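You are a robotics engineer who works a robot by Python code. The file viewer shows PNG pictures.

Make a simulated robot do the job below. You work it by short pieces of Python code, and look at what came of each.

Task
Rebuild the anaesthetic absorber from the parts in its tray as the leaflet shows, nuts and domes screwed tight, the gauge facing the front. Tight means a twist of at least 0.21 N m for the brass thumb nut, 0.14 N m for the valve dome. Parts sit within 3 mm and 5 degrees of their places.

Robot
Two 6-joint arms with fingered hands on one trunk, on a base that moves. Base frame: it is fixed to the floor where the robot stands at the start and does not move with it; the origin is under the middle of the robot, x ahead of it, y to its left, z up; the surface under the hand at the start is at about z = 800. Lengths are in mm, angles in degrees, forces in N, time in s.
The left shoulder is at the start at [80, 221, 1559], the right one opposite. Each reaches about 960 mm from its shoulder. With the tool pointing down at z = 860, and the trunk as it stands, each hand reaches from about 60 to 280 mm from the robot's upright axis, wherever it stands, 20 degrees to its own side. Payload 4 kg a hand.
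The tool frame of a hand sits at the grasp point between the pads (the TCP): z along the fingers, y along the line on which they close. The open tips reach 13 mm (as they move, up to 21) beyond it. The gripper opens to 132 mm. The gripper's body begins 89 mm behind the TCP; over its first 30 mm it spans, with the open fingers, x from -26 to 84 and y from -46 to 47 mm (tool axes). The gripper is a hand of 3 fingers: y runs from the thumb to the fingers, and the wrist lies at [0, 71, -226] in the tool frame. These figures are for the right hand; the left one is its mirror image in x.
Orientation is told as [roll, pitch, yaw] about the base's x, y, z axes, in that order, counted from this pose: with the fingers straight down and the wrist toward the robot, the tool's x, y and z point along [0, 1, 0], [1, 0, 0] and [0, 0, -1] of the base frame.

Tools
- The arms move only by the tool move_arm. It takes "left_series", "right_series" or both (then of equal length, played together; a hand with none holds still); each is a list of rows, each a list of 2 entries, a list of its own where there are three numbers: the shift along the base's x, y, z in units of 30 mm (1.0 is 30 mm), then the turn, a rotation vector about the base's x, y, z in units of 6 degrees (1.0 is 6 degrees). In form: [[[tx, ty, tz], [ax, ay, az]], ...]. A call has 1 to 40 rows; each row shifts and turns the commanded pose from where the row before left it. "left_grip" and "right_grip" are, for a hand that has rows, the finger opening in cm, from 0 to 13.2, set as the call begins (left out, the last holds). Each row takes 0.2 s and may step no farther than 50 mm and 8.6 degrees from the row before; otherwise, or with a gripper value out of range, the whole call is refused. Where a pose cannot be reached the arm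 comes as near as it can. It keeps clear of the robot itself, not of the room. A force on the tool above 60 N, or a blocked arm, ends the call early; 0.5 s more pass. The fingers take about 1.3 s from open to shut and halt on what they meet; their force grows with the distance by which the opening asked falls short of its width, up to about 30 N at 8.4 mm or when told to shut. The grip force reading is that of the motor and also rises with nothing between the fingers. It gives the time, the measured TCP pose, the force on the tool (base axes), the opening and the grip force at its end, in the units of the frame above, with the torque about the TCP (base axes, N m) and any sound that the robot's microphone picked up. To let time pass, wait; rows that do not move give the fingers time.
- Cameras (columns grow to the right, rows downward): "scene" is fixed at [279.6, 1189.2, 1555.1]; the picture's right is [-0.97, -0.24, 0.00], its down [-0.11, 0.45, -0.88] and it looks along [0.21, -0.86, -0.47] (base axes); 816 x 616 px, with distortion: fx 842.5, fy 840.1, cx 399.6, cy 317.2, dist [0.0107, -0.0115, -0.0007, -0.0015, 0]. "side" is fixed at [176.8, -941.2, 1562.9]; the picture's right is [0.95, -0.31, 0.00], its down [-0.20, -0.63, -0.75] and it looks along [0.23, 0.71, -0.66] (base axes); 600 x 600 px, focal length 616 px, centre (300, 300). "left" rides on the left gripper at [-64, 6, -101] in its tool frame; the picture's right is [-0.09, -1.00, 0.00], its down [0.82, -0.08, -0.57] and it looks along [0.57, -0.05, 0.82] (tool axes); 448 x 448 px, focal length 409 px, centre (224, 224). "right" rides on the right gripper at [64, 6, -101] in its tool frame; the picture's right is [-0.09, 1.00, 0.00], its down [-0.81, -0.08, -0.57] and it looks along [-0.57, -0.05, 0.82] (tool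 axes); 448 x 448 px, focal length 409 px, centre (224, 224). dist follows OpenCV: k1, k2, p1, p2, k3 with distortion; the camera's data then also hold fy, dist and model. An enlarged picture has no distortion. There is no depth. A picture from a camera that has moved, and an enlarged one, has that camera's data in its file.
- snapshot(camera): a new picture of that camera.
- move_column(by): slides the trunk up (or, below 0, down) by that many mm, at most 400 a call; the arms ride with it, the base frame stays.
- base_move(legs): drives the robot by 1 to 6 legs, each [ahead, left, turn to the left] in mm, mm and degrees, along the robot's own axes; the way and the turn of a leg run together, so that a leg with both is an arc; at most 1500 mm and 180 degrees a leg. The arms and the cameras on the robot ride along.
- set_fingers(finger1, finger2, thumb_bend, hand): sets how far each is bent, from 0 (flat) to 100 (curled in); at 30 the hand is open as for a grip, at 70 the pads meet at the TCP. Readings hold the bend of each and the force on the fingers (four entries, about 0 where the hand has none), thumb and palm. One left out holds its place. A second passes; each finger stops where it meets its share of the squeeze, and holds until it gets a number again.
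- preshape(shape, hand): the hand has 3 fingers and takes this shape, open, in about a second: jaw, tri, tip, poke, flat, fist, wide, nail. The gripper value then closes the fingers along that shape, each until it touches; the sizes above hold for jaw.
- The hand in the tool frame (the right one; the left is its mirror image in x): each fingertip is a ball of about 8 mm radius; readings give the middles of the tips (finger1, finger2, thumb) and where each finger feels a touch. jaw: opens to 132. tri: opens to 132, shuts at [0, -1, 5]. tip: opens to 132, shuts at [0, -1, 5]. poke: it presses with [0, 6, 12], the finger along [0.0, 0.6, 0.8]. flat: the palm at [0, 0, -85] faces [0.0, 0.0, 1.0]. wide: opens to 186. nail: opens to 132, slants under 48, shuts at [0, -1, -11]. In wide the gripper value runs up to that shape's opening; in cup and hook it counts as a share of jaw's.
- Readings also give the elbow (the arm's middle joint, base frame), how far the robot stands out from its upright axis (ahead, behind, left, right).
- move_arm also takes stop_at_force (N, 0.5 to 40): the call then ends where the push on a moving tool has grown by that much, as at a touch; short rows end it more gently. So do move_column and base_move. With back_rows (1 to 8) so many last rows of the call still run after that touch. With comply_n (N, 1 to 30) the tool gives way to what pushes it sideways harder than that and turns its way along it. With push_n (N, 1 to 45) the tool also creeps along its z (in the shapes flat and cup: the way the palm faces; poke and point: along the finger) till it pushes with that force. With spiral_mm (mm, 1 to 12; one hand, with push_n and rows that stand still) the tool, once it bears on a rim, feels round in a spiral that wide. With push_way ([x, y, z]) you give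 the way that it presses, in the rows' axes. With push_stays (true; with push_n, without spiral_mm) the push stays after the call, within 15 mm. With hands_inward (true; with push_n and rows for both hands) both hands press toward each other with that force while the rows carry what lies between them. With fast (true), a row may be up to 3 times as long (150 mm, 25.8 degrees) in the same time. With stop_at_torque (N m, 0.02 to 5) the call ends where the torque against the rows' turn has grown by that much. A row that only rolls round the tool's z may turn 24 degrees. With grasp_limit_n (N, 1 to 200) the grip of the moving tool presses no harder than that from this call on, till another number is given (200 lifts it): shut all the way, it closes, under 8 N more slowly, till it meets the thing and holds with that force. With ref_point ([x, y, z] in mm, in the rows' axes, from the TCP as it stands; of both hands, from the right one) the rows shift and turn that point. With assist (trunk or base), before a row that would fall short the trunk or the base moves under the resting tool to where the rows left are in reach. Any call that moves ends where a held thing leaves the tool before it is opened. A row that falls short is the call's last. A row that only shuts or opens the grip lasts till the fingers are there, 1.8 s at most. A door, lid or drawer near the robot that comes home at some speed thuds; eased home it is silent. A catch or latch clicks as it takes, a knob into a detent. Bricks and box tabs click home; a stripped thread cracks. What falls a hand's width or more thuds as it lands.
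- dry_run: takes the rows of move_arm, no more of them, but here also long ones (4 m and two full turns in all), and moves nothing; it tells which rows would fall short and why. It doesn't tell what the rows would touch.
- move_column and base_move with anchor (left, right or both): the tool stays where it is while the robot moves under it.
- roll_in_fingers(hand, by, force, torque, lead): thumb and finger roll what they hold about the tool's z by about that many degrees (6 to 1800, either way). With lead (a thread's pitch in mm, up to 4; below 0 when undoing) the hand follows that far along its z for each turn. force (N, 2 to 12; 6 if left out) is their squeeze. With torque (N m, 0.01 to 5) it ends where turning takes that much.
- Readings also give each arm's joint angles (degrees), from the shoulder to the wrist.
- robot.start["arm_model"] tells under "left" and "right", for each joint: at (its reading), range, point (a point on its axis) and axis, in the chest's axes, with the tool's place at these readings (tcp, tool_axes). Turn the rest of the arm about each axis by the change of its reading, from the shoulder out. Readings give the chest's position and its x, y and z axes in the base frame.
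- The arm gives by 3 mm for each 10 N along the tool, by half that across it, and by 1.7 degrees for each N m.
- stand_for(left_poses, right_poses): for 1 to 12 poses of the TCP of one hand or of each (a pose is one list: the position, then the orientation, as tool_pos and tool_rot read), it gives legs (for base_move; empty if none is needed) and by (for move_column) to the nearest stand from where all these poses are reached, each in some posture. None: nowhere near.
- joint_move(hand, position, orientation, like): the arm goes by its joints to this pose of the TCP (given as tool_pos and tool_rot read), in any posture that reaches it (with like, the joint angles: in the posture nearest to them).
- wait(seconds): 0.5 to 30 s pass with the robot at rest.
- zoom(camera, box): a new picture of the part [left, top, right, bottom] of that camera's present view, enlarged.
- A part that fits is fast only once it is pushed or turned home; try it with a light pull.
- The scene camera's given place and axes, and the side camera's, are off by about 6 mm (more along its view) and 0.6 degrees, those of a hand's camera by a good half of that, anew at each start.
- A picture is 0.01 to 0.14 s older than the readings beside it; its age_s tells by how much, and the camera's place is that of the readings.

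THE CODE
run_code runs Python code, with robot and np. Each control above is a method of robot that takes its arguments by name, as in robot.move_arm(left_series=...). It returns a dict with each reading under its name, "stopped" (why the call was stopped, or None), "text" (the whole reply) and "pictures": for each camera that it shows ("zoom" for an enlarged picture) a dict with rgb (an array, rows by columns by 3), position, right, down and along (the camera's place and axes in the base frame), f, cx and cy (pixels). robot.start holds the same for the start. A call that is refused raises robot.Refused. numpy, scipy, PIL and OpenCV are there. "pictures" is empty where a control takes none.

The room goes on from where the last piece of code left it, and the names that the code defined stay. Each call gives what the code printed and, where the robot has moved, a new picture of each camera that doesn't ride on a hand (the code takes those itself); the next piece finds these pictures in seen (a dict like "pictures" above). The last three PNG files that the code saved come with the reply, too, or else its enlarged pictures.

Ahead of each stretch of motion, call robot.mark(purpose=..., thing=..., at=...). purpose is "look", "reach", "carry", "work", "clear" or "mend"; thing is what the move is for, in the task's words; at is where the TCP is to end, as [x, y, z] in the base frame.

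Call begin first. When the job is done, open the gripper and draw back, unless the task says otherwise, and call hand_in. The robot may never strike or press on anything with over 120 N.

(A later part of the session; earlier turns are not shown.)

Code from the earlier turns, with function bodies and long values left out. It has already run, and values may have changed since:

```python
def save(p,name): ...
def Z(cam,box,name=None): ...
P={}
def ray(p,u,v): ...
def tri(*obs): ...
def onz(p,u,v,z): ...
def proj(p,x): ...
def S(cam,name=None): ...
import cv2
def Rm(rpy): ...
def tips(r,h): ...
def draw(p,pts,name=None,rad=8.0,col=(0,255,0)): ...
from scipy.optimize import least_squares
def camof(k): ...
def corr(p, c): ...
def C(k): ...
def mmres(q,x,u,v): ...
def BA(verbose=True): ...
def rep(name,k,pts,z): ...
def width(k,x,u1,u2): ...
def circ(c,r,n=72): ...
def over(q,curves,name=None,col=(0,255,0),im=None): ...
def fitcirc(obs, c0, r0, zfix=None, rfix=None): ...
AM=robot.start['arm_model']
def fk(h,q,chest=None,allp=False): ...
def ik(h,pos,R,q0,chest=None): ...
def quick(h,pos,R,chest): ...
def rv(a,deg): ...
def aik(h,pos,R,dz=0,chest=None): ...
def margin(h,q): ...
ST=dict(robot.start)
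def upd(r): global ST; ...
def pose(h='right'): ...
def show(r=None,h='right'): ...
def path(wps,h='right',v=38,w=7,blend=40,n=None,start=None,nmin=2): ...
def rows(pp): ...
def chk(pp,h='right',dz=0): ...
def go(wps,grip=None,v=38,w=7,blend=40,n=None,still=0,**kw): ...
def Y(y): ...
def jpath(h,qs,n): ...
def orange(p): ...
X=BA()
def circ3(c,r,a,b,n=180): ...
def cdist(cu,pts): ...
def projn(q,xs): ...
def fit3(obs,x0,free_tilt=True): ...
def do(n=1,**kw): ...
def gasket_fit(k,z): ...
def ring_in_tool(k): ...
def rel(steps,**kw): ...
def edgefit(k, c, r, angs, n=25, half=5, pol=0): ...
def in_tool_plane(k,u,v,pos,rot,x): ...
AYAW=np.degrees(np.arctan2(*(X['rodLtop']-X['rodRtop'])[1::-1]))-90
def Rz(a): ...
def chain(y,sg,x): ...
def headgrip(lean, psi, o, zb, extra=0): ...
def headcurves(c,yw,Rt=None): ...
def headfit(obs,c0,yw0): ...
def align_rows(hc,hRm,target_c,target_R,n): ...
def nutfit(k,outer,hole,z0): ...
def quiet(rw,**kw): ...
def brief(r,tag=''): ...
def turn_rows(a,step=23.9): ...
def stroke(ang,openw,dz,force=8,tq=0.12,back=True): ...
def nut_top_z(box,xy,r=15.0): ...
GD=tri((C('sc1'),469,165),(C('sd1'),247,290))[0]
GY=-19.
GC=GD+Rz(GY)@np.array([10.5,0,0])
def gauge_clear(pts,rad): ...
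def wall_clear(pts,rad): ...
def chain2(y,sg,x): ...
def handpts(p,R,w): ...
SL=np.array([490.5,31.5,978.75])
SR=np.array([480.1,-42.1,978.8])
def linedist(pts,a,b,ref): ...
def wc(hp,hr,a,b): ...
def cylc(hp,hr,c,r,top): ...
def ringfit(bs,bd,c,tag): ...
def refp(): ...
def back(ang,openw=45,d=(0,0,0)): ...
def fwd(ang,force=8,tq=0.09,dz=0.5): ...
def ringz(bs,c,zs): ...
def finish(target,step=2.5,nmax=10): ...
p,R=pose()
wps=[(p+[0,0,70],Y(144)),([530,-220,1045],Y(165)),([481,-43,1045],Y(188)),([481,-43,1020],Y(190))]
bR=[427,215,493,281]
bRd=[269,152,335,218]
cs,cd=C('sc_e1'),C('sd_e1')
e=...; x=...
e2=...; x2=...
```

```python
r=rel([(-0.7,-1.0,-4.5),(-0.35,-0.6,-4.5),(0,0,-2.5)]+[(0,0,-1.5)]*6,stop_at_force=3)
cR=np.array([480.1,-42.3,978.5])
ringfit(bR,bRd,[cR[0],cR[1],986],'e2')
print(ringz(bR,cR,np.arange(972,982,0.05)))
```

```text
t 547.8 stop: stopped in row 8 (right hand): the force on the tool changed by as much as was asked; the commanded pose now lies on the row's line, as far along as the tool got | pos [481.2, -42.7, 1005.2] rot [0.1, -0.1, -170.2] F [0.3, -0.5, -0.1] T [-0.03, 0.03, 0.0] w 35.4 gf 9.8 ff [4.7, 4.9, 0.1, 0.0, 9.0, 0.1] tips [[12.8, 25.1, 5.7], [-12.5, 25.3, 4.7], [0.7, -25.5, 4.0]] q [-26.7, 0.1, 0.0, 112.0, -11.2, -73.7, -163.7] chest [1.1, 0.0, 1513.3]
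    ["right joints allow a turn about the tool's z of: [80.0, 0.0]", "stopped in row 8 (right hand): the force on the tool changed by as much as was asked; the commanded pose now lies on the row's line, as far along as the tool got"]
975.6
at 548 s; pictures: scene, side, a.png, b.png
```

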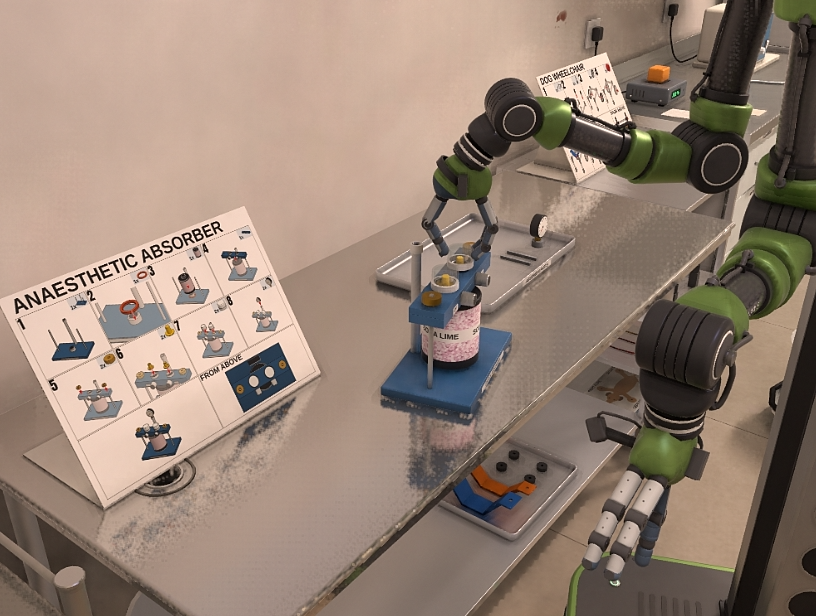

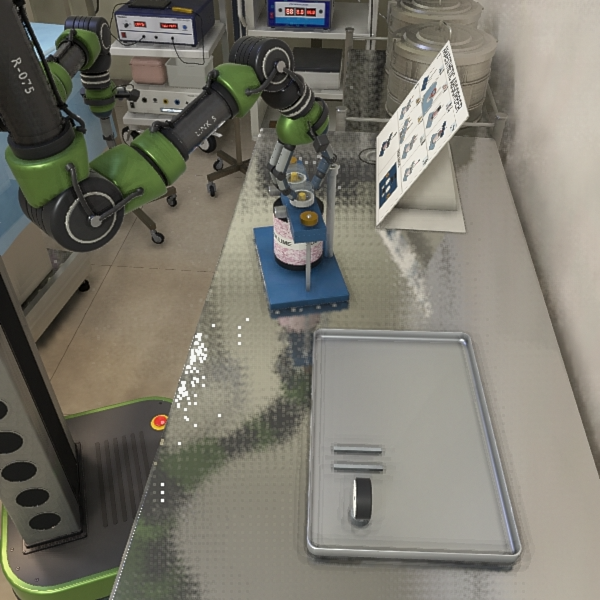

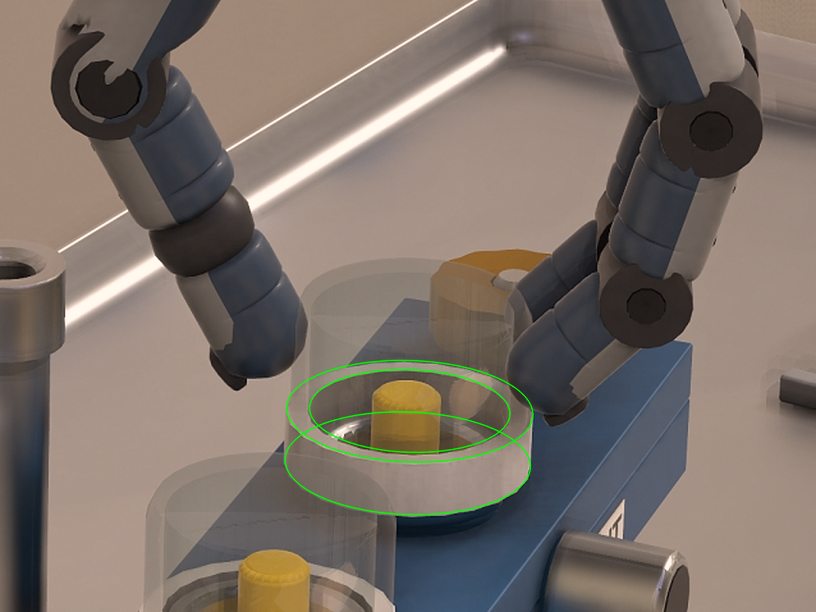

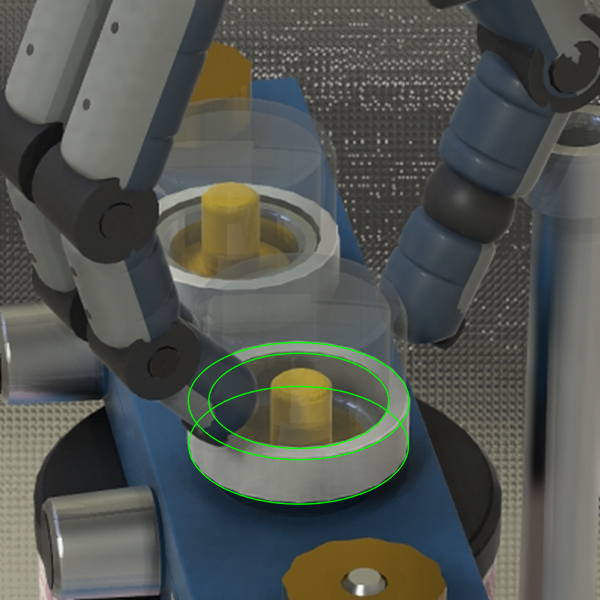

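```python
robot.mark(purpose='work',thing='valve dome',at=[480.5,-43,997])
r=quiet([(0,0,-0.6)]+[(-0.06,0,-0.08,0,0,-71/9)]*9,ref_point=refp(),stop_at_torque=0.1);brief(r)
zs=np.arange(968,978,0.05)
print(ringz(bR,cR,zs))
zprev=ringz(bR,cR,zs)
if not r['stopped']:
  for i in range(3):
    r=back(71,d=(0,0.5,-0.4) if i==0 else (0,0,-0.2));r=fwd(71,dz=0.3,tq=0.1)
    zz=ringz(bR,cR,zs);print('ring bottom',zz)
    if r['stopped'] or r['right_wrist_torque'][2]>0.1: break
    zprev=zz
ringfit(bR,bRd,[cR[0],cR[1],zz+10],'e3')
```

```text
t 550.4 None [479.6, -43.5, 1003.5] [0.0, 0.2, 118.7] F [2.8, 1.9, 1.8] T [0.02, -0.02, 0.04] w 35.5 ff [4.4, 6.2, 9.4] []
975.2
back t 553.5 None [478.3, -44.1, 1003.6] [0.3, 0.0, -170.0] F [0.1, 0.7, -0.7] T [0.02, -0.02, 0.03] w 45.0 ff [0.1, 0.0, 0.0] []
turn t 555.5 None [478.0, -43.0, 1002.0] [0.3, 0.1, 118.6] F [-0.3, 2.5, 0.0] T [0.02, -0.01, 0.05] w 35.8 ff [3.9, 4.7, 6.0] []
ring bottom 974.85
back t 557.5 None [479.5, -42.9, 1003.4] [0.4, 0.2, -170.3] F [0.3, 0.8, 0.1] T [0.02, -0.02, 0.02] w 45.7 ff [0.0, 0.0, 0.0] []
turn t 559.8 None [478.5, -43.0, 1001.5] [0.3, 0.2, 118.4] F [-0.5, 3.0, -0.3] T [0.01, 0.06, 0.02] w 36.3 ff [4.4, 4.3, 5.8] []
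ring bottom 974.45
back t 561.9 None [479.6, -44.1, 1001.3] [0.2, 0.1, -170.3] F [-0.2, -0.1, 0.1] T [0.01, -0.03, -0.01] w 45.4 ff [0.0, 0.0, 0.1] []
turn t 564.1 None [478.3, -42.7, 1001.8] [0.3, 0.3, 118.7] F [0.0, 2.9, 0.5] T [0.04, 0.0, 0.07] w 36.8 ff [3.7, 4.3, 5.8] []
ring bottom 974.05
at 564 s; pictures: scene, side, a.png, b.png
```

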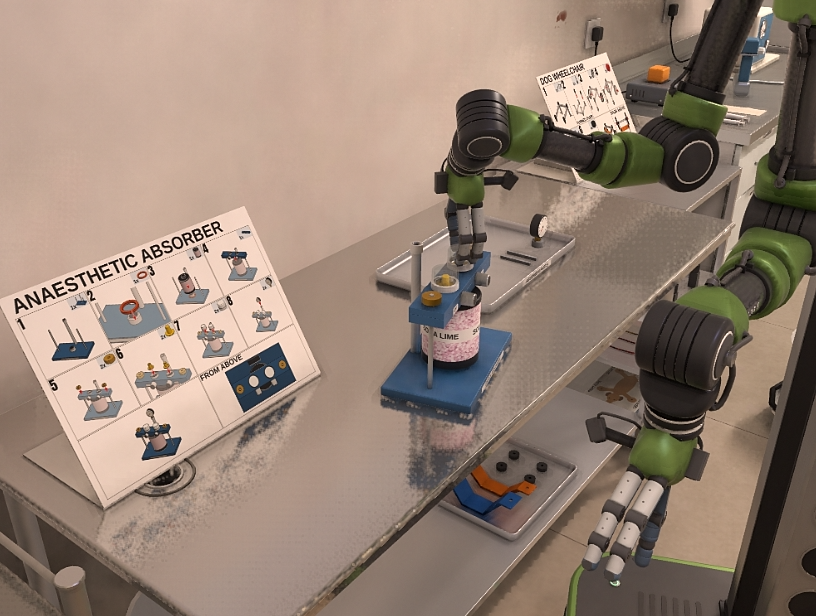

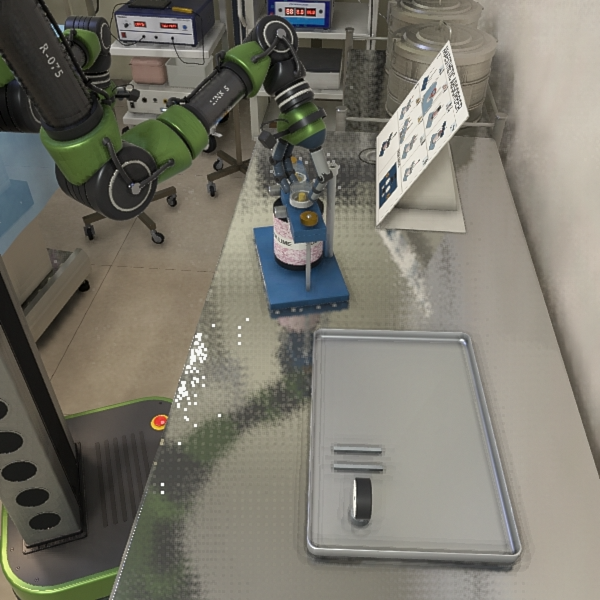

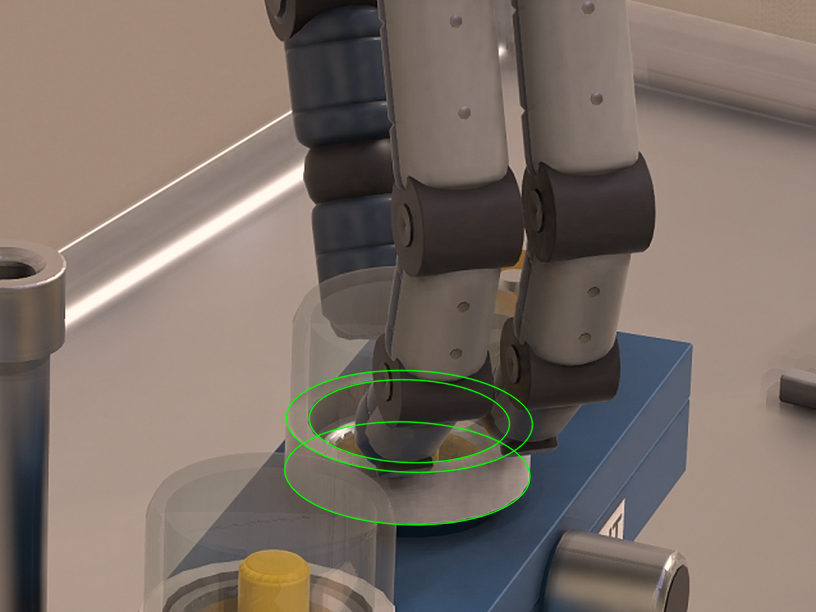

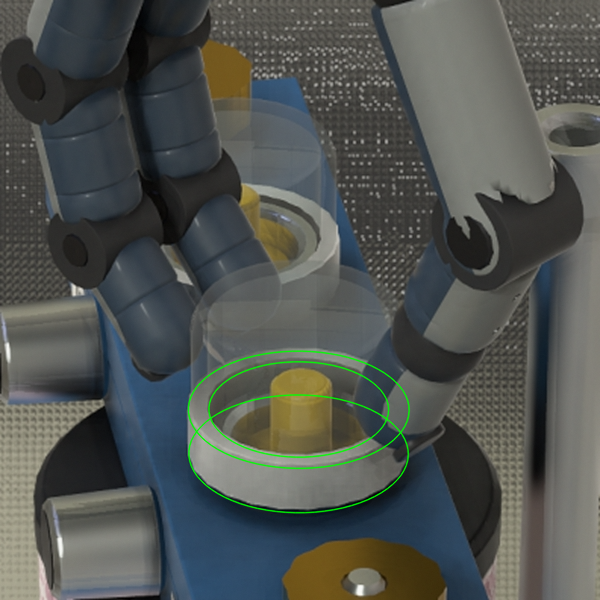

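```python
zprev=zz
for i in range(13):
    r=back(71,d=(0.2,0.4,-0.2) if i==0 else (0,0,-0.15));r=fwd(71,dz=0.3,tq=0.1)
    zz=ringz(bR,cR,zs);print('ring bottom',zz)
    if r['stopped'] or zprev-zz<0.2 or r['right_wrist_torque'][2]>0.11: break
    zprev=zz
ringfit(bR,bRd,[cR[0],cR[1],zz+10],'e4')
```

```text
back t 566.8 None [478.1, -43.1, 1000.7] [0.0, 0.0, -170.2] F [-0.7, 0.6, 0.2] T [-0.01, 0.01, 0.05] w 45.5 ff [0.0, 0.0, 0.0] []
turn t 569.0 None [477.7, -42.1, 1000.7] [0.3, 0.2, 118.6] F [0.4, 2.9, 0.8] T [0.04, 0.06, 0.01] w 36.3 ff [3.5, 4.9, 5.9] []
ring bottom 973.6
back t 571.0 None [479.3, -43.3, 1000.4] [0.2, 0.0, -170.2] F [0.0, -0.4, 0.1] T [-0.01, 0.01, -0.02] w 45.9 ff [0.0, 0.1, 0.1] []
turn t 573.5 None [478.1, -42.8, 1000.8] [-0.1, 0.0, 118.6] F [0.0, 1.2, 0.4] T [0.03, -0.02, -0.02] w 36.9 ff [3.6, 4.6, 6.6] []
ring bottom 973.25
back t 575.5 None [479.3, -43.7, 1000.5] [0.2, 0.0, -170.4] F [-0.3, 0.1, -0.2] T [0.04, -0.02, 0.0] w 44.9 ff [0.0, 0.1, 0.1] []
turn t 577.8 None [478.5, -42.4, 999.9] [0.3, 0.0, 118.7] F [1.2, 1.3, 0.5] T [0.03, -0.02, 0.03] w 35.2 ff [4.0, 4.8, 8.0] []
ring bottom 972.85
back t 579.8 None [478.5, -42.4, 1000.1] [0.5, 0.0, -170.5] F [0.5, 1.0, 0.0] T [0.02, 0.02, -0.03] w 45.1 ff [0.0, 0.1, 0.0] []
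turn t 582.0 None [478.4, -41.0, 998.4] [0.2, 0.0, 118.6] F [1.8, 2.1, -0.2] T [0.04, 0.0, 0.03] w 35.8 ff [3.6, 4.6, 6.4] []
ring bottom 972.45
back t 584.0 None [478.5, -43.4, 999.8] [0.5, -0.1, -170.1] F [0.3, -1.2, 0.7] T [0.0, 0.0, 0.01] w 45.4 ff [0.1, 0.0, 0.1] []
turn t 586.2 None [479.1, -41.1, 997.8] [0.1, 0.2, 118.4] F [-0.6, 3.8, -0.4] T [0.05, 0.05, 0.06] w 36.0 ff [4.3, 4.7, 5.6] []
ring bottom 972.1
back t 588.2 None [477.3, -44.3, 998.3] [0.6, 0.0, -170.5] F [-1.0, -0.5, 0.2] T [-0.02, -0.01, 0.02] w 43.3 ff [0.0, 0.0, 0.0] []
turn t 590.6 None [479.4, -42.8, 997.6] [0.1, 0.0, 118.7] F [1.3, 1.5, -0.4] T [0.05, 0.04, 0.01] w 36.1 ff [4.1, 4.8, 7.9] []
ring bottom 971.7
back t 592.6 None [478.2, -42.8, 999.4] [0.2, 0.0, -170.4] F [-0.7, -1.3, 0.7] T [0.03, 0.0, -0.02] w 46.2 ff [0.0, 0.0, 0.0] []
turn t 594.8 None [478.8, -43.8, 998.8] [0.3, 0.3, 118.4] F [-1.1, 2.7, -0.7] T [0.08, 0.04, 0.05] w 36.7 ff [3.9, 4.9, 5.7] []
ring bottom 971.3
back t 596.8 None [477.7, -43.2, 997.4] [0.2, -0.1, -170.2] F [-0.5, 0.2, -0.2] T [0.0, -0.01, 0.02] w 44.6 ff [0.0, 0.0, 0.1] []
turn t 599.1 None [478.1, -43.0, 997.9] [0.2, 0.3, 118.4] F [1.9, 3.9, 0.2] T [0.05, 0.03, 0.05] w 36.0 ff [4.1, 5.1, 6.5] []
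ring bottom 970.9
back t 601.5 None [480.6, -43.6, 997.8] [0.3, 0.2, -170.1] F [0.6, -0.6, 0.2] T [0.02, -0.04, -0.04] w 44.9 ff [0.1, 0.0, 0.1] []
turn t 603.7 None [478.4, -43.8, 997.6] [0.2, 0.0, 118.5] F [0.0, 2.4, 0.2] T [0.05, 0.02, 0.05] w 36.0 ff [2.8, 4.1, 5.2] []
ring bottom 970.5
back t 605.9 None [478.2, -42.5, 997.6] [0.2, 0.0, -170.2] F [-0.3, 0.1, -0.2] T [0.02, 0.02, -0.01] w 45.6 ff [0.0, 0.0, 0.1] []
turn t 608.2 None [478.2, -42.5, 997.6] [0.1, 0.1, 118.7] F [0.7, 2.3, -0.2] T [0.03, 0.04, 0.05] w 36.0 ff [3.3, 5.0, 6.4] []
ring bottom 970.15
back t 610.2 None [479.6, -42.2, 996.8] [0.5, 0.1, -170.5] F [-0.5, 0.2, 0.1] T [-0.01, 0.02, -0.03] w 44.6 ff [0.1, 0.0, 0.1] []
turn t 612.8 None [478.6, -41.9, 996.1] [0.2, -0.1, 118.7] F [1.3, 2.7, -0.1] T [0.06, -0.02, 0.05] w 35.9 ff [3.7, 5.4, 7.4] []
ring bottom 969.75
back t 614.8 None [478.7, -44.0, 995.6] [0.5, 0.0, -170.1] F [-0.5, 0.9, 0.4] T [0.0, 0.03, 0.02] w 46.5 ff [0.0, 0.1, 0.0] []
turn t 616.9 stopped in row 6 (right hand): the torque grew by the amount asked; th [476.8, -46.3, 996.6] [0.5, -0.6, 165.6] F [0.2, -3.2, 0.9] T [0.01, 0.03, -0.17] w 35.9 ff [2.6, 5.1, 8.2] []
ring bottom 969.7
at 617 s; pictures: scene, side, a.png, b.png
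```

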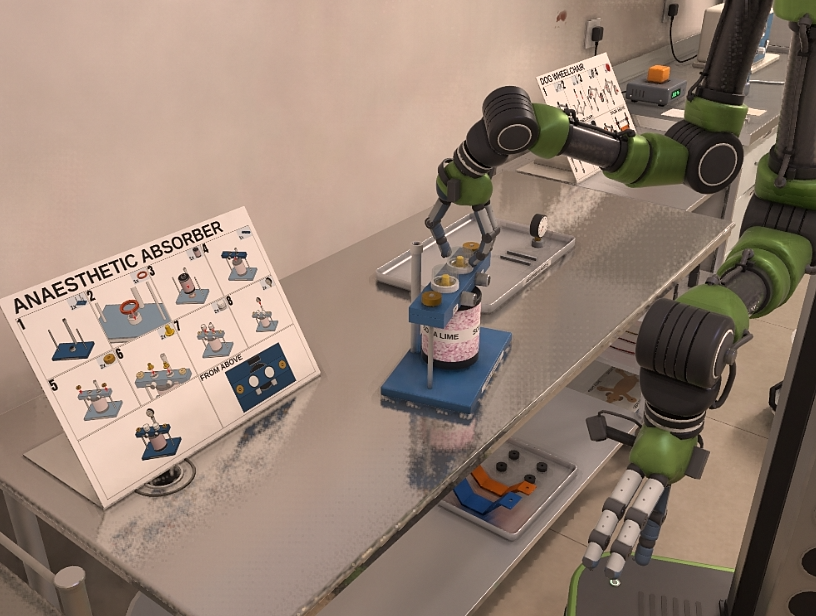

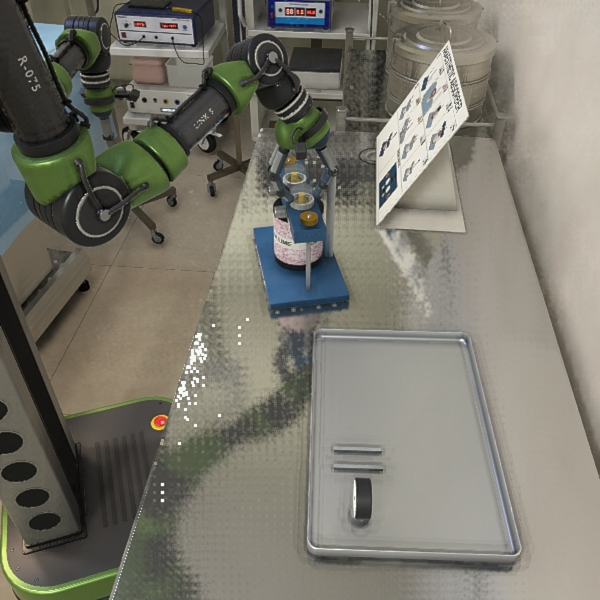

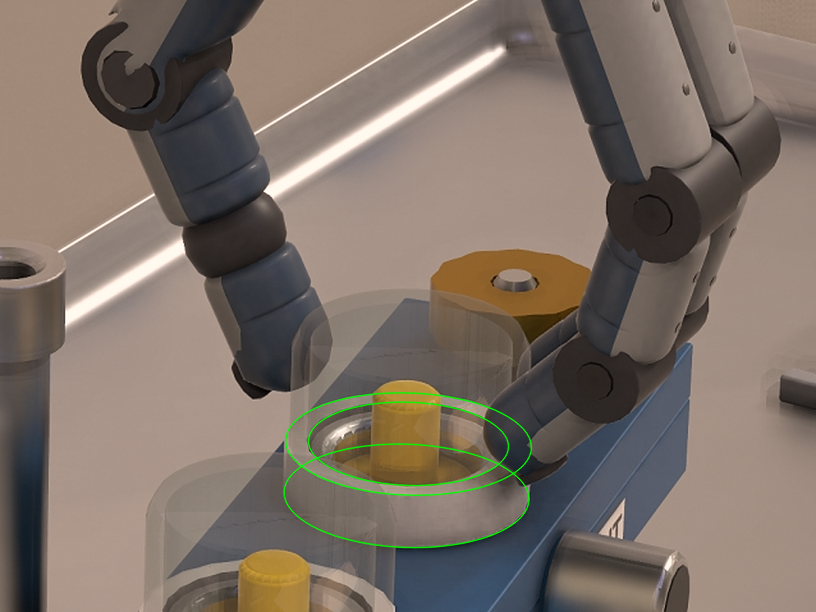

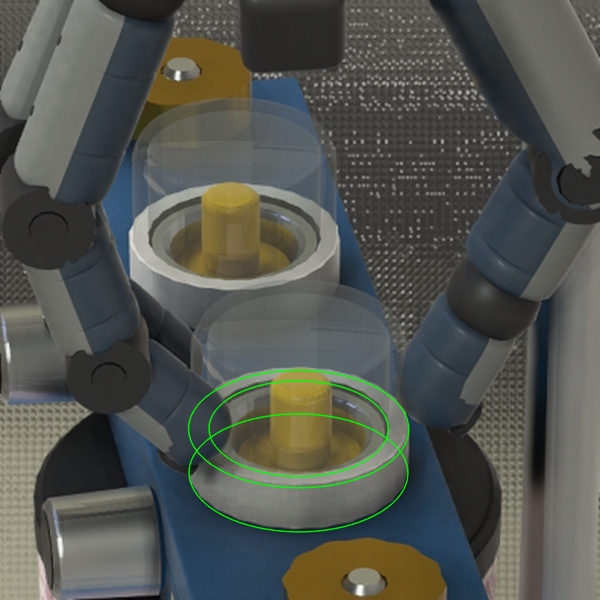

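```python
r=quiet([(0.3,0,0,0,0,-2.5)]+[(0,0,0)]*3,grip=0,grasp_limit_n=14);brief(r,'grip')
r=finish(0.23,nmax=12)
print(ringz(bR,cR,zs))
```

```text
grip t 617.7 None [476.9, -46.2, 996.3] [0.6, -0.2, 163.5] F [-2.7, -5.4, 1.0] T [-0.01, 0.1, 0.01] w 35.7 ff [6.2, 7.3, 11.7] []
step t 618.5 None [476.7, -46.2, 996.2] [0.3, -0.4, 161.4] F [-1.3, -4.9, -0.4] T [0.02, 0.08, 0.16] w 35.7 ff [7.2, 6.8, 10.9] []
step t 619.0 None [476.5, -46.2, 996.2] [0.6, -0.4, 159.0] F [-2.5, -5.1, 0.2] T [0.01, 0.05, 0.21] w 35.7 ff [7.5, 6.8, 10.9] []
step t 619.5 None [476.3, -46.1, 996.2] [0.6, -0.3, 156.6] F [-2.4, -4.3, 0.3] T [0.04, 0.03, 0.2] w 35.7 ff [7.7, 7.0, 10.6] []
step t 620.2 None [476.3, -45.9, 996.2] [0.5, -0.4, 153.9] F [-3.5, -6.0, 0.1] T [0.01, 0.13, 0.29] w 35.6 ff [9.0, 7.0, 10.2] []
969.65
at 620 s; pictures: scene, side, 640_zoom.png
```

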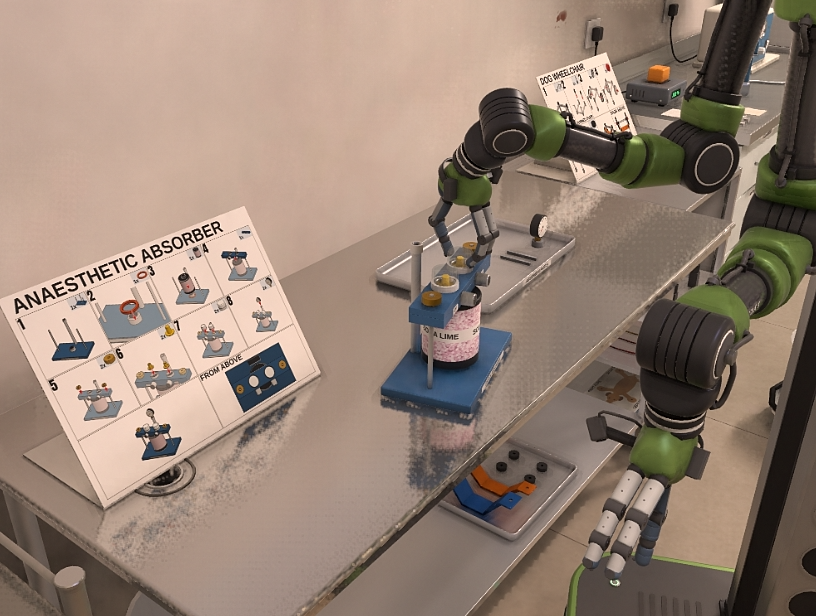

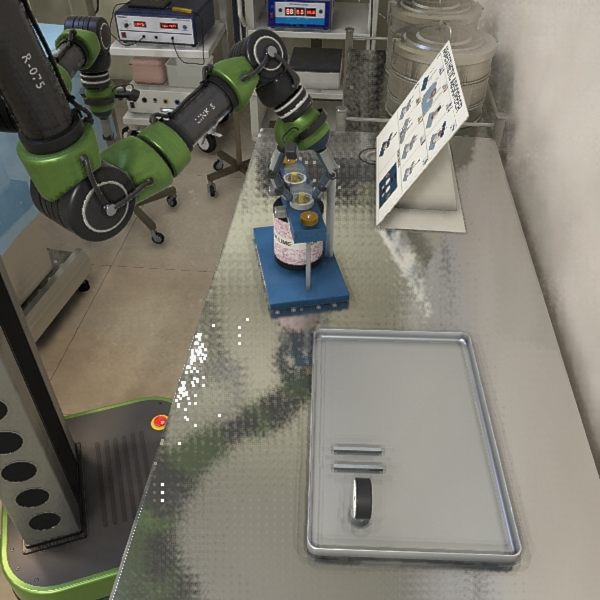

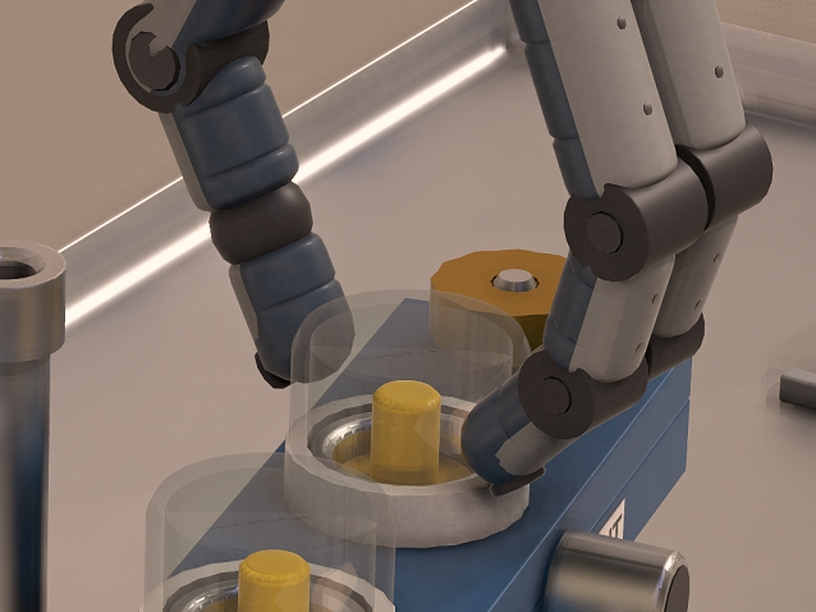

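```python
P['sc_g0']=Z('scene',[508,208,572,256],'a.png')
P['sd_g0']=Z('side',[327,468,397,538],'b.png')
P['sc_lf']=Z('scene',[235,285,305,345],'c.png')
print(GD,GC,GY,AYAW,X['post'])
```

```text
[ 383.09 -550.16  851.54] [ 393.02 -553.58  851.54] -19.0 -7.650743729593842 [ 546.67  -14.49 1018.63]
at 620 s; pictures: a.png, b.png, c.png
```

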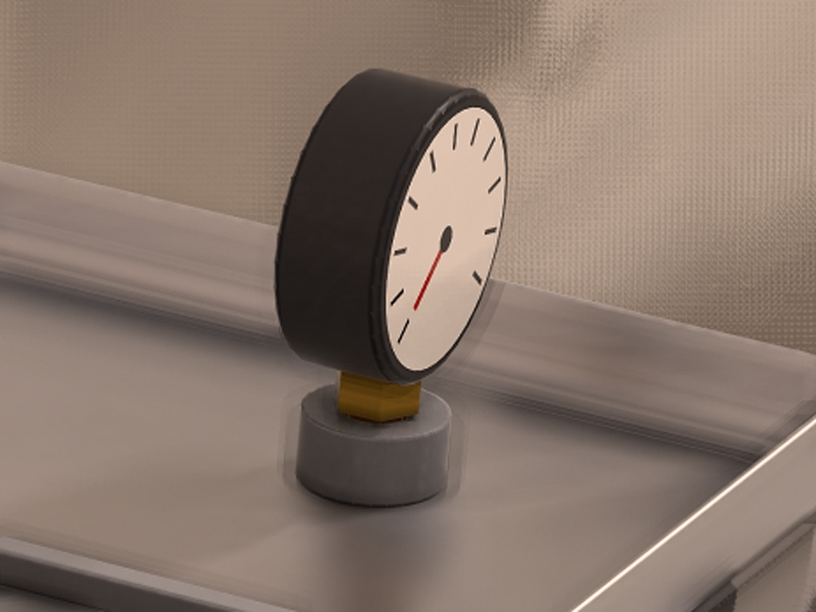

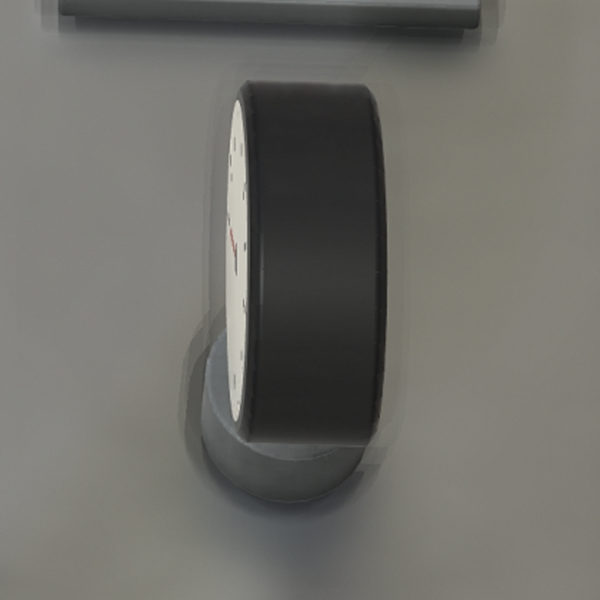

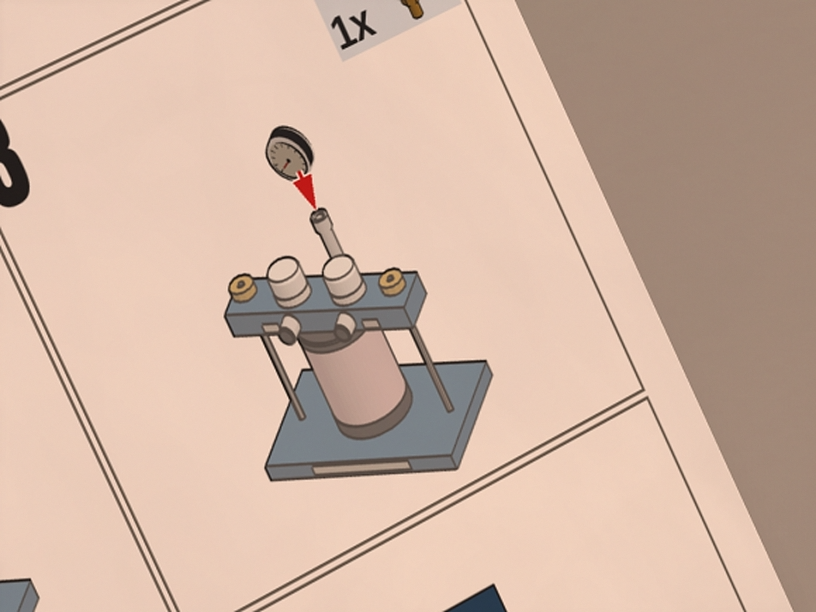

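```python
def dialpts(q,seed,thr):
    g=cv2.GaussianBlur(q['rgb'].astype(np.float32).mean(2),(0,0),0.8)
    m=(g>thr).astype(np.uint8);n,lab=cv2.connectedComponents(m,connectivity=4)
    m=(lab==lab[seed[1],seed[0]]).astype(np.uint8)
    c=max(cv2.findContours(m,cv2.RETR_EXTERNAL,cv2.CHAIN_APPROX_NONE)[0],key=len)
    h=cv2.convexHull(c)[:,0,:].astype(float)+0.5
    return h
def gR(yaw,pitch=0,roll=0): return Rz(yaw)@rv([0,1,0],pitch)@rv([1,0,0],roll)
def dcirc(c,R,r,off=0,n=180):
    a=np.linspace(0,2*np.pi,n);return np.array(c)+np.c_[np.full(n,off),r*np.cos(a),r*np.sin(a)]@R.T
def fitdial(obs,x0,rd=None):
    def f(x):
        r=[]
        for q,pts in obs:
            s=((x[:3]-q['position'])@q['along'])/q['f']
            r+=list(s*cdist(projn(q,dcirc(x[:3],gR(x[3],x[4]),x[5] if rd is None else rd)),pts))
        return np.r_[r,1e-3*(x[5]-22)]
    s=least_squares(f,x0,loss='soft_l1',f_scale=0.2);return s.x,float(np.sqrt(np.mean(s.fun**2)))
cs,cd=C('sc_g0'),C('sd_g0')
print(cs['rgb'][180,460],cs['rgb'][200,520],cd['rgb'][330,238],cd['rgb'][250,215])
ps=dialpts(cs,(460,180),165);pd=dialpts(cd,(238,330),140)
xg,e=fitdial([(cs,ps),(cd,pd)],np.r_[GD,-19,0.01,22.5]);print(xg,e)
for q,n in ((cs,'a.png'),(cd,'b.png')):
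    Rg=gR(xg[3],xg[4])
    over(q,[dcirc(xg[:3],Rg,xg[5]),dcirc(xg[:3],Rg,25,1.7),dcirc(xg[:3],Rg,25,19.2),circ(xg[:3]+Rg@[10.4,0,-35.5],13),circ(xg[:3]+Rg@[10.4,0,-47.5],13)],n)
```

```text
[221 194 174] [175 152 136] [200 198 188] [120 119 114]
[ 382.97 -550.99  850.85  -20.14   -0.1    22.84] 0.19343666577068933
at 620 s; pictures: a.png, b.png
```

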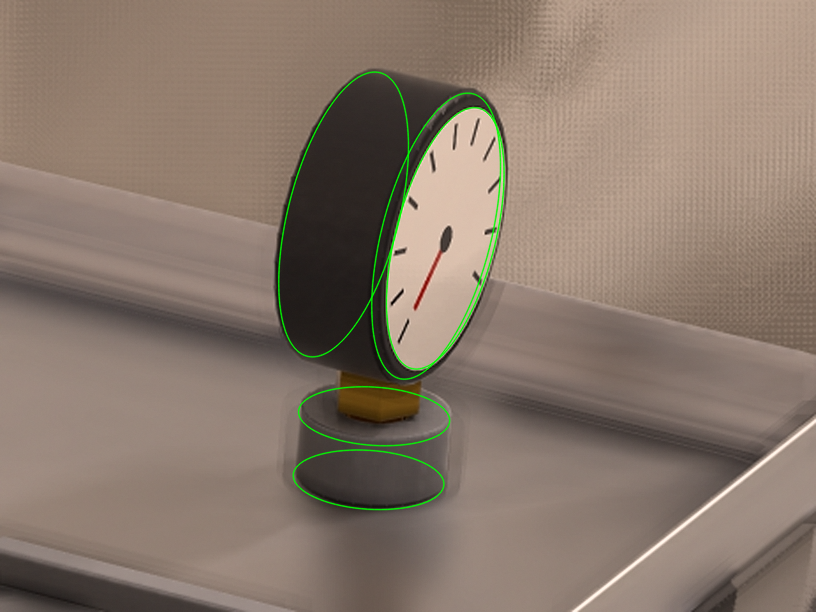

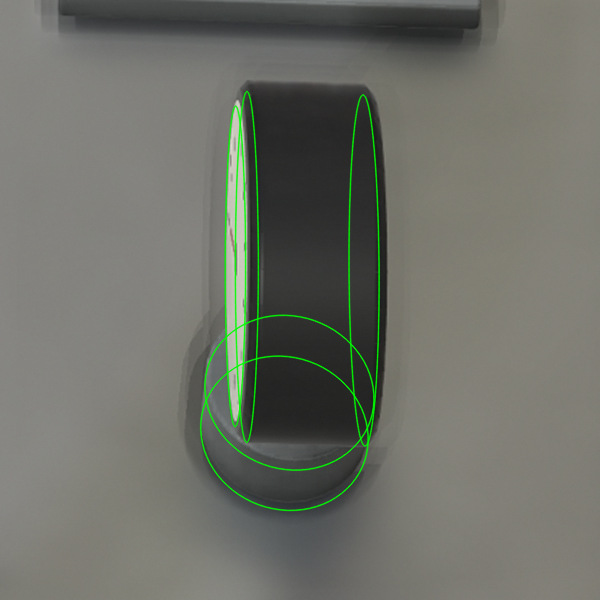

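```python
GY=-19.7;GD=np.array([383.1,-550.6,851.3]);GC=GD+Rz(GY)@[10.3,0,0]
PT=X['post'].copy();GP=np.array([PT[0],PT[1],PT[2]+35.5])
ch=ST['chest position']
print(AM['right']['range'])
def opt(kind,yw,lean):
    return (rv([1,0,0],lean)@Y(yw)) if kind=='A' else (rv([0,1,0],-lean)@Y(yw))
for kind,yws,leans in (('A',(0,180),(-75,-60,-45,-30,-15,0,15,30,45,60,75)),('B',(90,-90),(0,30,45,60,70,80,90))):
    for yw in yws:
        for lean in leans:
            Rl=opt(kind,yw,lean);out=[]
            for dz in (0,70):
                q0=aik('right',GC,Rz(GY)@Rl,dz,ch);q1=aik('right',GP,Rz(AYAW)@Rl,dz,ch);q2=aik('right',GP+[0,0,30],Rz(AYAW)@Rl,dz,ch)
                out.append((int(margin('right',q0)),int(margin('right',q1)),int(margin('right',q2))))
                if dz==0: qq=(None if q0 is None else q0[4:].round(),None if q1 is None else q1[4:].round())
            print(kind,yw,lean,'toolz',Rl[:,2].round(2),out,qq)
print(ST['right_joint angles'])
```

```text
[[-107.0, 107.0], [-66.0, 124.0], [0.0, 0.0], [2.0, 147.0], [-164.0, 164.0], [-115.0, 115.0], [-172.0, 172.0]]
A 0 -75 toolz [ 0.   -0.97 -0.26] [(-99, -99, -99), (-99, -99, -99)] (None, None)
A 0 -60 toolz [ 0.   -0.87 -0.5 ] [(-99, -99, -99), (-99, -99, -99)] (None, None)
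A 0 -45 toolz [ 0.   -0.71 -0.71] [(7, -99, -23), (-99, -99, -99)] (array([ -39., -108.,   14.]), None)
A 0 -30 toolz [ 0.   -0.5  -0.87] [(4, -25, -30), (-99, -8, -17)] (array([ -32., -110.,   -1.]), array([   7., -140.,   51.]))
A 0 -15 toolz [ 0.   -0.26 -0.97] [(2, -26, -30), (16, -15, -20)] (array([ -24., -112.,  -14.]), array([  17., -141.,   47.]))
A 0 0 toolz [ 0.  0. -1.] [(1, -24, -28), (-99, -14, -19)] (array([ -16., -113.,  -25.]), array([  28., -140.,   43.]))
A 0 15 toolz [ 0.    0.26 -0.97] [(4, -21, -24), (-99, -12, -16)] (array([  -9., -111.,  -35.]), array([  38., -136.,   38.]))
A 0 30 toolz [ 0.    0.5  -0.87] [(-99, -17, -20), (-99, -9, -12)] (None, array([  48., -132.,   31.]))
A 0 45 toolz [ 0.    0.71 -0.71] [(-99, -13, -15), (-99, -6, -9)] (None, array([  57., -128.,   21.]))
A 0 60 toolz [ 0.    0.87 -0.5 ] [(-99, -10, -11), (-99, -4, -6)] (None, array([  66., -125.,   10.]))
A 0 75 toolz [ 0.    0.97 -0.26] [(-99, -8, -9), (-99, -2, -5)] (None, array([  73., -123.,   -4.]))
A 180 -75 toolz [ 0.   -0.97 -0.26] [(40, -99, 16), (-99, -99, -99)] (array([-106.,  -52., -131.]), None)
A 180 -60 toolz [ 0.   -0.87 -0.5 ] [(23, 19, 14), (33, -99, 23)] (array([ -83.,  -40., -148.]), array([ -67.,  -95., -152.]))
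A 180 -45 toolz [ 0.   -0.71 -0.71] [(1, 18, 14), (26, 28, 23)] (array([ -53.,  -34., -171.]), array([ -57.,  -94., -154.]))
A 180 -30 toolz [ 0.   -0.5  -0.87] [(7, 18, 15), (-3, 27, 23)] (array([-20., -35., 164.]), array([ -47.,  -91., -153.]))
A 180 -15 toolz [ 0.   -0.26 -0.97] [(24, 21, 18), (27, 27, 24)] (array([  7., -43., 147.]), array([ -35.,  -88., -151.]))
A 180 0 toolz [ 0.  0. -1.] [(33, 23, 22), (41, 28, 26)] (array([ 25., -53., 139.]), array([ -22.,  -83., -148.]))
A 180 15 toolz [ 0.    0.26 -0.97] [(37, 26, 25), (48, 27, 27)] (array([ 39., -62., 135.]), array([  -8.,  -76., -146.]))
A 180 30 toolz [ 0.    0.5  -0.87] [(40, 25, 26), (28, 24, 24)] (array([ 50., -69., 132.]), array([   7.,  -66., -146.]))
A 180 45 toolz [ 0.    0.71 -0.71] [(30, 21, 24), (-99, 15, 18)] (array([ 61., -73., 124.]), array([  24.,  -56., -150.]))
A 180 60 toolz [ 0.    0.87 -0.5 ] [(-99, 12, 16), (-99, 0, 5)] (None, array([  46.,  -48., -160.]))
A 180 75 toolz [ 0.    0.97 -0.26] [(-99, -2, 4), (-99, 3, -3)] (None, array([  71.,  -43., -174.]))
B 90 0 toolz [ 0.  0. -1.] [(41, -13, -16), (51, -4, -8)] (array([ -39.,  -74., -101.]), array([ -40., -128.,  -73.]))
B 90 30 toolz [ 0.5   0.   -0.87] [(59, 0, -2), (62, 7, 3)] (array([-37., -44., -85.]), array([ -53., -115.,  -55.]))
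B 90 45 toolz [ 0.71  0.   -0.71] [(54, 7, 5), (58, 13, 10)] (array([-44., -26., -70.]), array([ -60., -108.,  -42.]))
B 90 60 toolz [ 0.87  0.   -0.5 ] [(53, 13, 11), (18, 17, 15)] (array([-98., -11.,  -8.]), array([ -69., -102.,  -27.]))
B 90 70 toolz [ 0.94  0.   -0.34] [(6, 16, 14), (-4, 19, 17)] (array([-157.,  -17.,   57.]), array([-75., -99., -15.]))
B 90 80 toolz [ 0.98  0.   -0.17] [(-8, 17, 16), (-99, 19, 18)] (array([-172.,  -32.,   78.]), array([-82., -98.,  -4.]))
B 90 90 toolz [ 1.  0. -0.] [(-11, 17, 17), (-99, 17, 17)] (array([-176.,  -51.,   87.]), array([-89., -98.,   9.]))
B -90 0 toolz [ 0.  0. -1.] [(12, 20, 16), (27, 28, 25)] (array([  33., -103.,   56.]), array([ 36., -95., 124.]))
B -90 30 toolz [ 0.5   0.   -0.87] [(22, 34, 31), (32, 43, 39)] (array([ 47., -92.,  32.]), array([ 22., -71., 111.]))
B -90 45 toolz [ 0.71  0.   -0.71] [(27, 32, 28), (35, 43, 38)] (array([ 56., -88.,  15.]), array([ 16., -54., 105.]))
B -90 60 toolz [ 0.87  0.   -0.5 ] [(28, 35, 30), (27, 47, 41)] (array([ 67., -86.,  -5.]), array([  9., -34., 101.]))
B -90 70 toolz [ 0.94  0.   -0.34] [(27, 39, 34), (-99, 52, 46)] (array([ 74., -87., -20.]), array([  3., -20., 101.]))
B -90 80 toolz [ 0.98  0.   -0.17] [(25, 45, 39), (-99, 0, 18)] (array([ 80., -89., -38.]), array([-16.,  -6., 113.]))
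B -90 90 toolz [ 1.  0. -0.] [(-99, 1, 23), (-99, -8, -5)] (None, array([-162.,   -9., -108.]))
[-31.7, 3.3, 0.0, 106.6, -32.9, -87.1, -127.5]
at 620 s; pictures: none, as the robot has not moved
```

```python
LEAN=-58
Rl=opt('A',180,LEAN);R0=Rz(GY)@Rl;R1=Rz(AYAW)@Rl
T0=GC-4.6*R0[:,2];T1=GP-4.6*R1[:,2]
p,R=pose()
wA=[(p+[0,0,55],R),([465,-130,1052],Rz(-24)@opt('A',180,-12)),(T0-150*R0[:,2]+[0,0,25],Rz(GY)@opt('A',180,-54)),(T0-55*R0[:,2],R0),(T0,R0)]
pp=path(wA,blend=30);chk(pp)
print(robot.dry_run(right_series=rows(pp))['text'])
wB=[(T0+[0,0,45],R0),([455,-330,1080],Rz(-14)@Rl),(T1+[-10,-60,50],R1),(T1+[0,0,45],R1),(T1,R1)]
pp2=path(wB,blend=30,start=(T0,R0));chk(pp2)
for w in (20,36):
    hp,hr=handpts(T0,R0,w);g=(hp-GC)@Rz(GY)
    c=np.hypot(np.maximum(0,np.abs(g[:,0])-10.3),np.maximum(0,np.hypot(g[:,1],g[:,2])-26))-hr
    print(w,np.sort(c)[:12].round(1),(hp[:,2]-hr).min())
print(T0,T1,R0)
def armpts(p,R):
    W=p+R@np.array([0,71,-226]);return W
print(np.array([armpts(a,b.as_matrix()) for a,b in zip(*pp)]).round())
print(np.array([armpts(a,b.as_matrix()) for a,b in zip(*pp2)]).round())
```

```text
n 39 margins [22, 22, 20, 12, 4, -1, -6, -10, -13, -16, -17, -16, -15, -12, -8, -4, 0, 5, 10, 16, 22, 29, 35, 40, 41, 42, 43, 45, 46, 49, 51, 34, 17, 3, -6, 3, 13, 17, 19, 20] max joint step 347.6 end q [  21.98   -0.25    0.     67.62  -79.14  -39.42 -151.32]
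right hand would fall short: row 32, 33, 34, 35, 36 (row 32: joint 5 at its end (1 is at the shoulder); short by 2.0 mm and 6.0 degrees; another posture of the arm reaches the last pose; with assist the robot looks for a place from which the rows are in reach)
right fingertips at the last pose, as now bent (base frame): [[416.0, -536.0, 849.0], [421.0, -560.0, 849.0], [368.0, -548.0, 851.0]]
n 21 margins [20, 17, 10, 4, 2, 0, -1, -2, -4, -6, -7, -6, -4, -3, -2, 0, 1, 3, 7, 13, 17, 19] max joint step 10.6 end q [ -43.86   35.5     0.     51.42  -65.5   -94.98 -152.58]
20 [-1.3 -1.3 -1.3  0.3  0.3  0.3  1.8  1.8  1.8  3.4  3.4  3.4] 832.1234228461228
36 [ 6.7  6.7  6.7  8.   8.   8.   9.3  9.3  9.3 10.6 10.6 10.6] 832.1234228461228
[ 394.11 -550.4   853.74] [ 547.19  -10.63 1056.56] [[-0.18 -0.94 -0.29]
 [-0.5   0.34 -0.8 ]
 [ 0.85 -0.   -0.53]]
[[ 390. -230. 1118.]
 [ 390. -230. 1130.]
 [ 389. -231. 1156.]
 [ 392. -253. 1187.]
 [ 394. -279. 1203.]
 [ 397. -303. 1212.]
 [ 401. -324. 1216.]
 [ 405. -345. 1218.]
 [ 409. -365. 1218.]
 [ 413. -384. 1216.]
 [ 418. -402. 1213.]
 [ 422. -420. 1208.]
 [ 427. -437. 1202.]
 [ 427. -446. 1194.]
 [ 411. -448. 1189.]
 [ 395. -447. 1185.]
 [ 381. -445. 1179.]
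 [ 367. -440. 1172.]
 [ 354. -434. 1165.]
 [ 343. -427. 1157.]
 [ 333. -418. 1149.]
 [ 325. -409. 1140.]
 [ 319. -399. 1131.]
 [ 314. -389. 1121.]
 [ 311. -378. 1111.]
 [ 310. -367. 1100.]
 [ 311. -357. 1090.]
 [ 314. -347. 1080.]
 [ 318. -338. 1070.]
 [ 324. -329. 1060.]
 [ 332. -321. 1050.]
 [ 341. -314. 1041.]
 [ 352. -309. 1033.]
 [ 364. -304. 1025.]
 [ 376. -301. 1019.]
 [ 390. -299. 1013.]
 [ 406. -299. 1008.]
 [ 401. -320.  991.]
 [ 394. -339.  978.]
 [ 392. -346.  973.]]
[[ 392. -346.  973.]
 [ 392. -346.  985.]
 [ 393. -343. 1012.]
 [ 397. -320. 1040.]
 [ 402. -292. 1063.]
 [ 407. -264. 1086.]
 [ 412. -237. 1109.]
 [ 417. -209. 1132.]
 [ 422. -181. 1155.]
 [ 428. -153. 1178.]
 [ 434. -123. 1197.]
 [ 441.  -89. 1204.]
 [ 449.  -54. 1207.]
 [ 458.  -19. 1211.]
 [ 466.   16. 1215.]
 [ 474.   50. 1218.]
 [ 482.   85. 1222.]
 [ 489.  120. 1225.]
 [ 497.  156. 1224.]
 [ 502.  187. 1209.]
 [ 502.  189. 1185.]
 [ 502.  189. 1176.]]
at 620 s; pictures: scene, side
```

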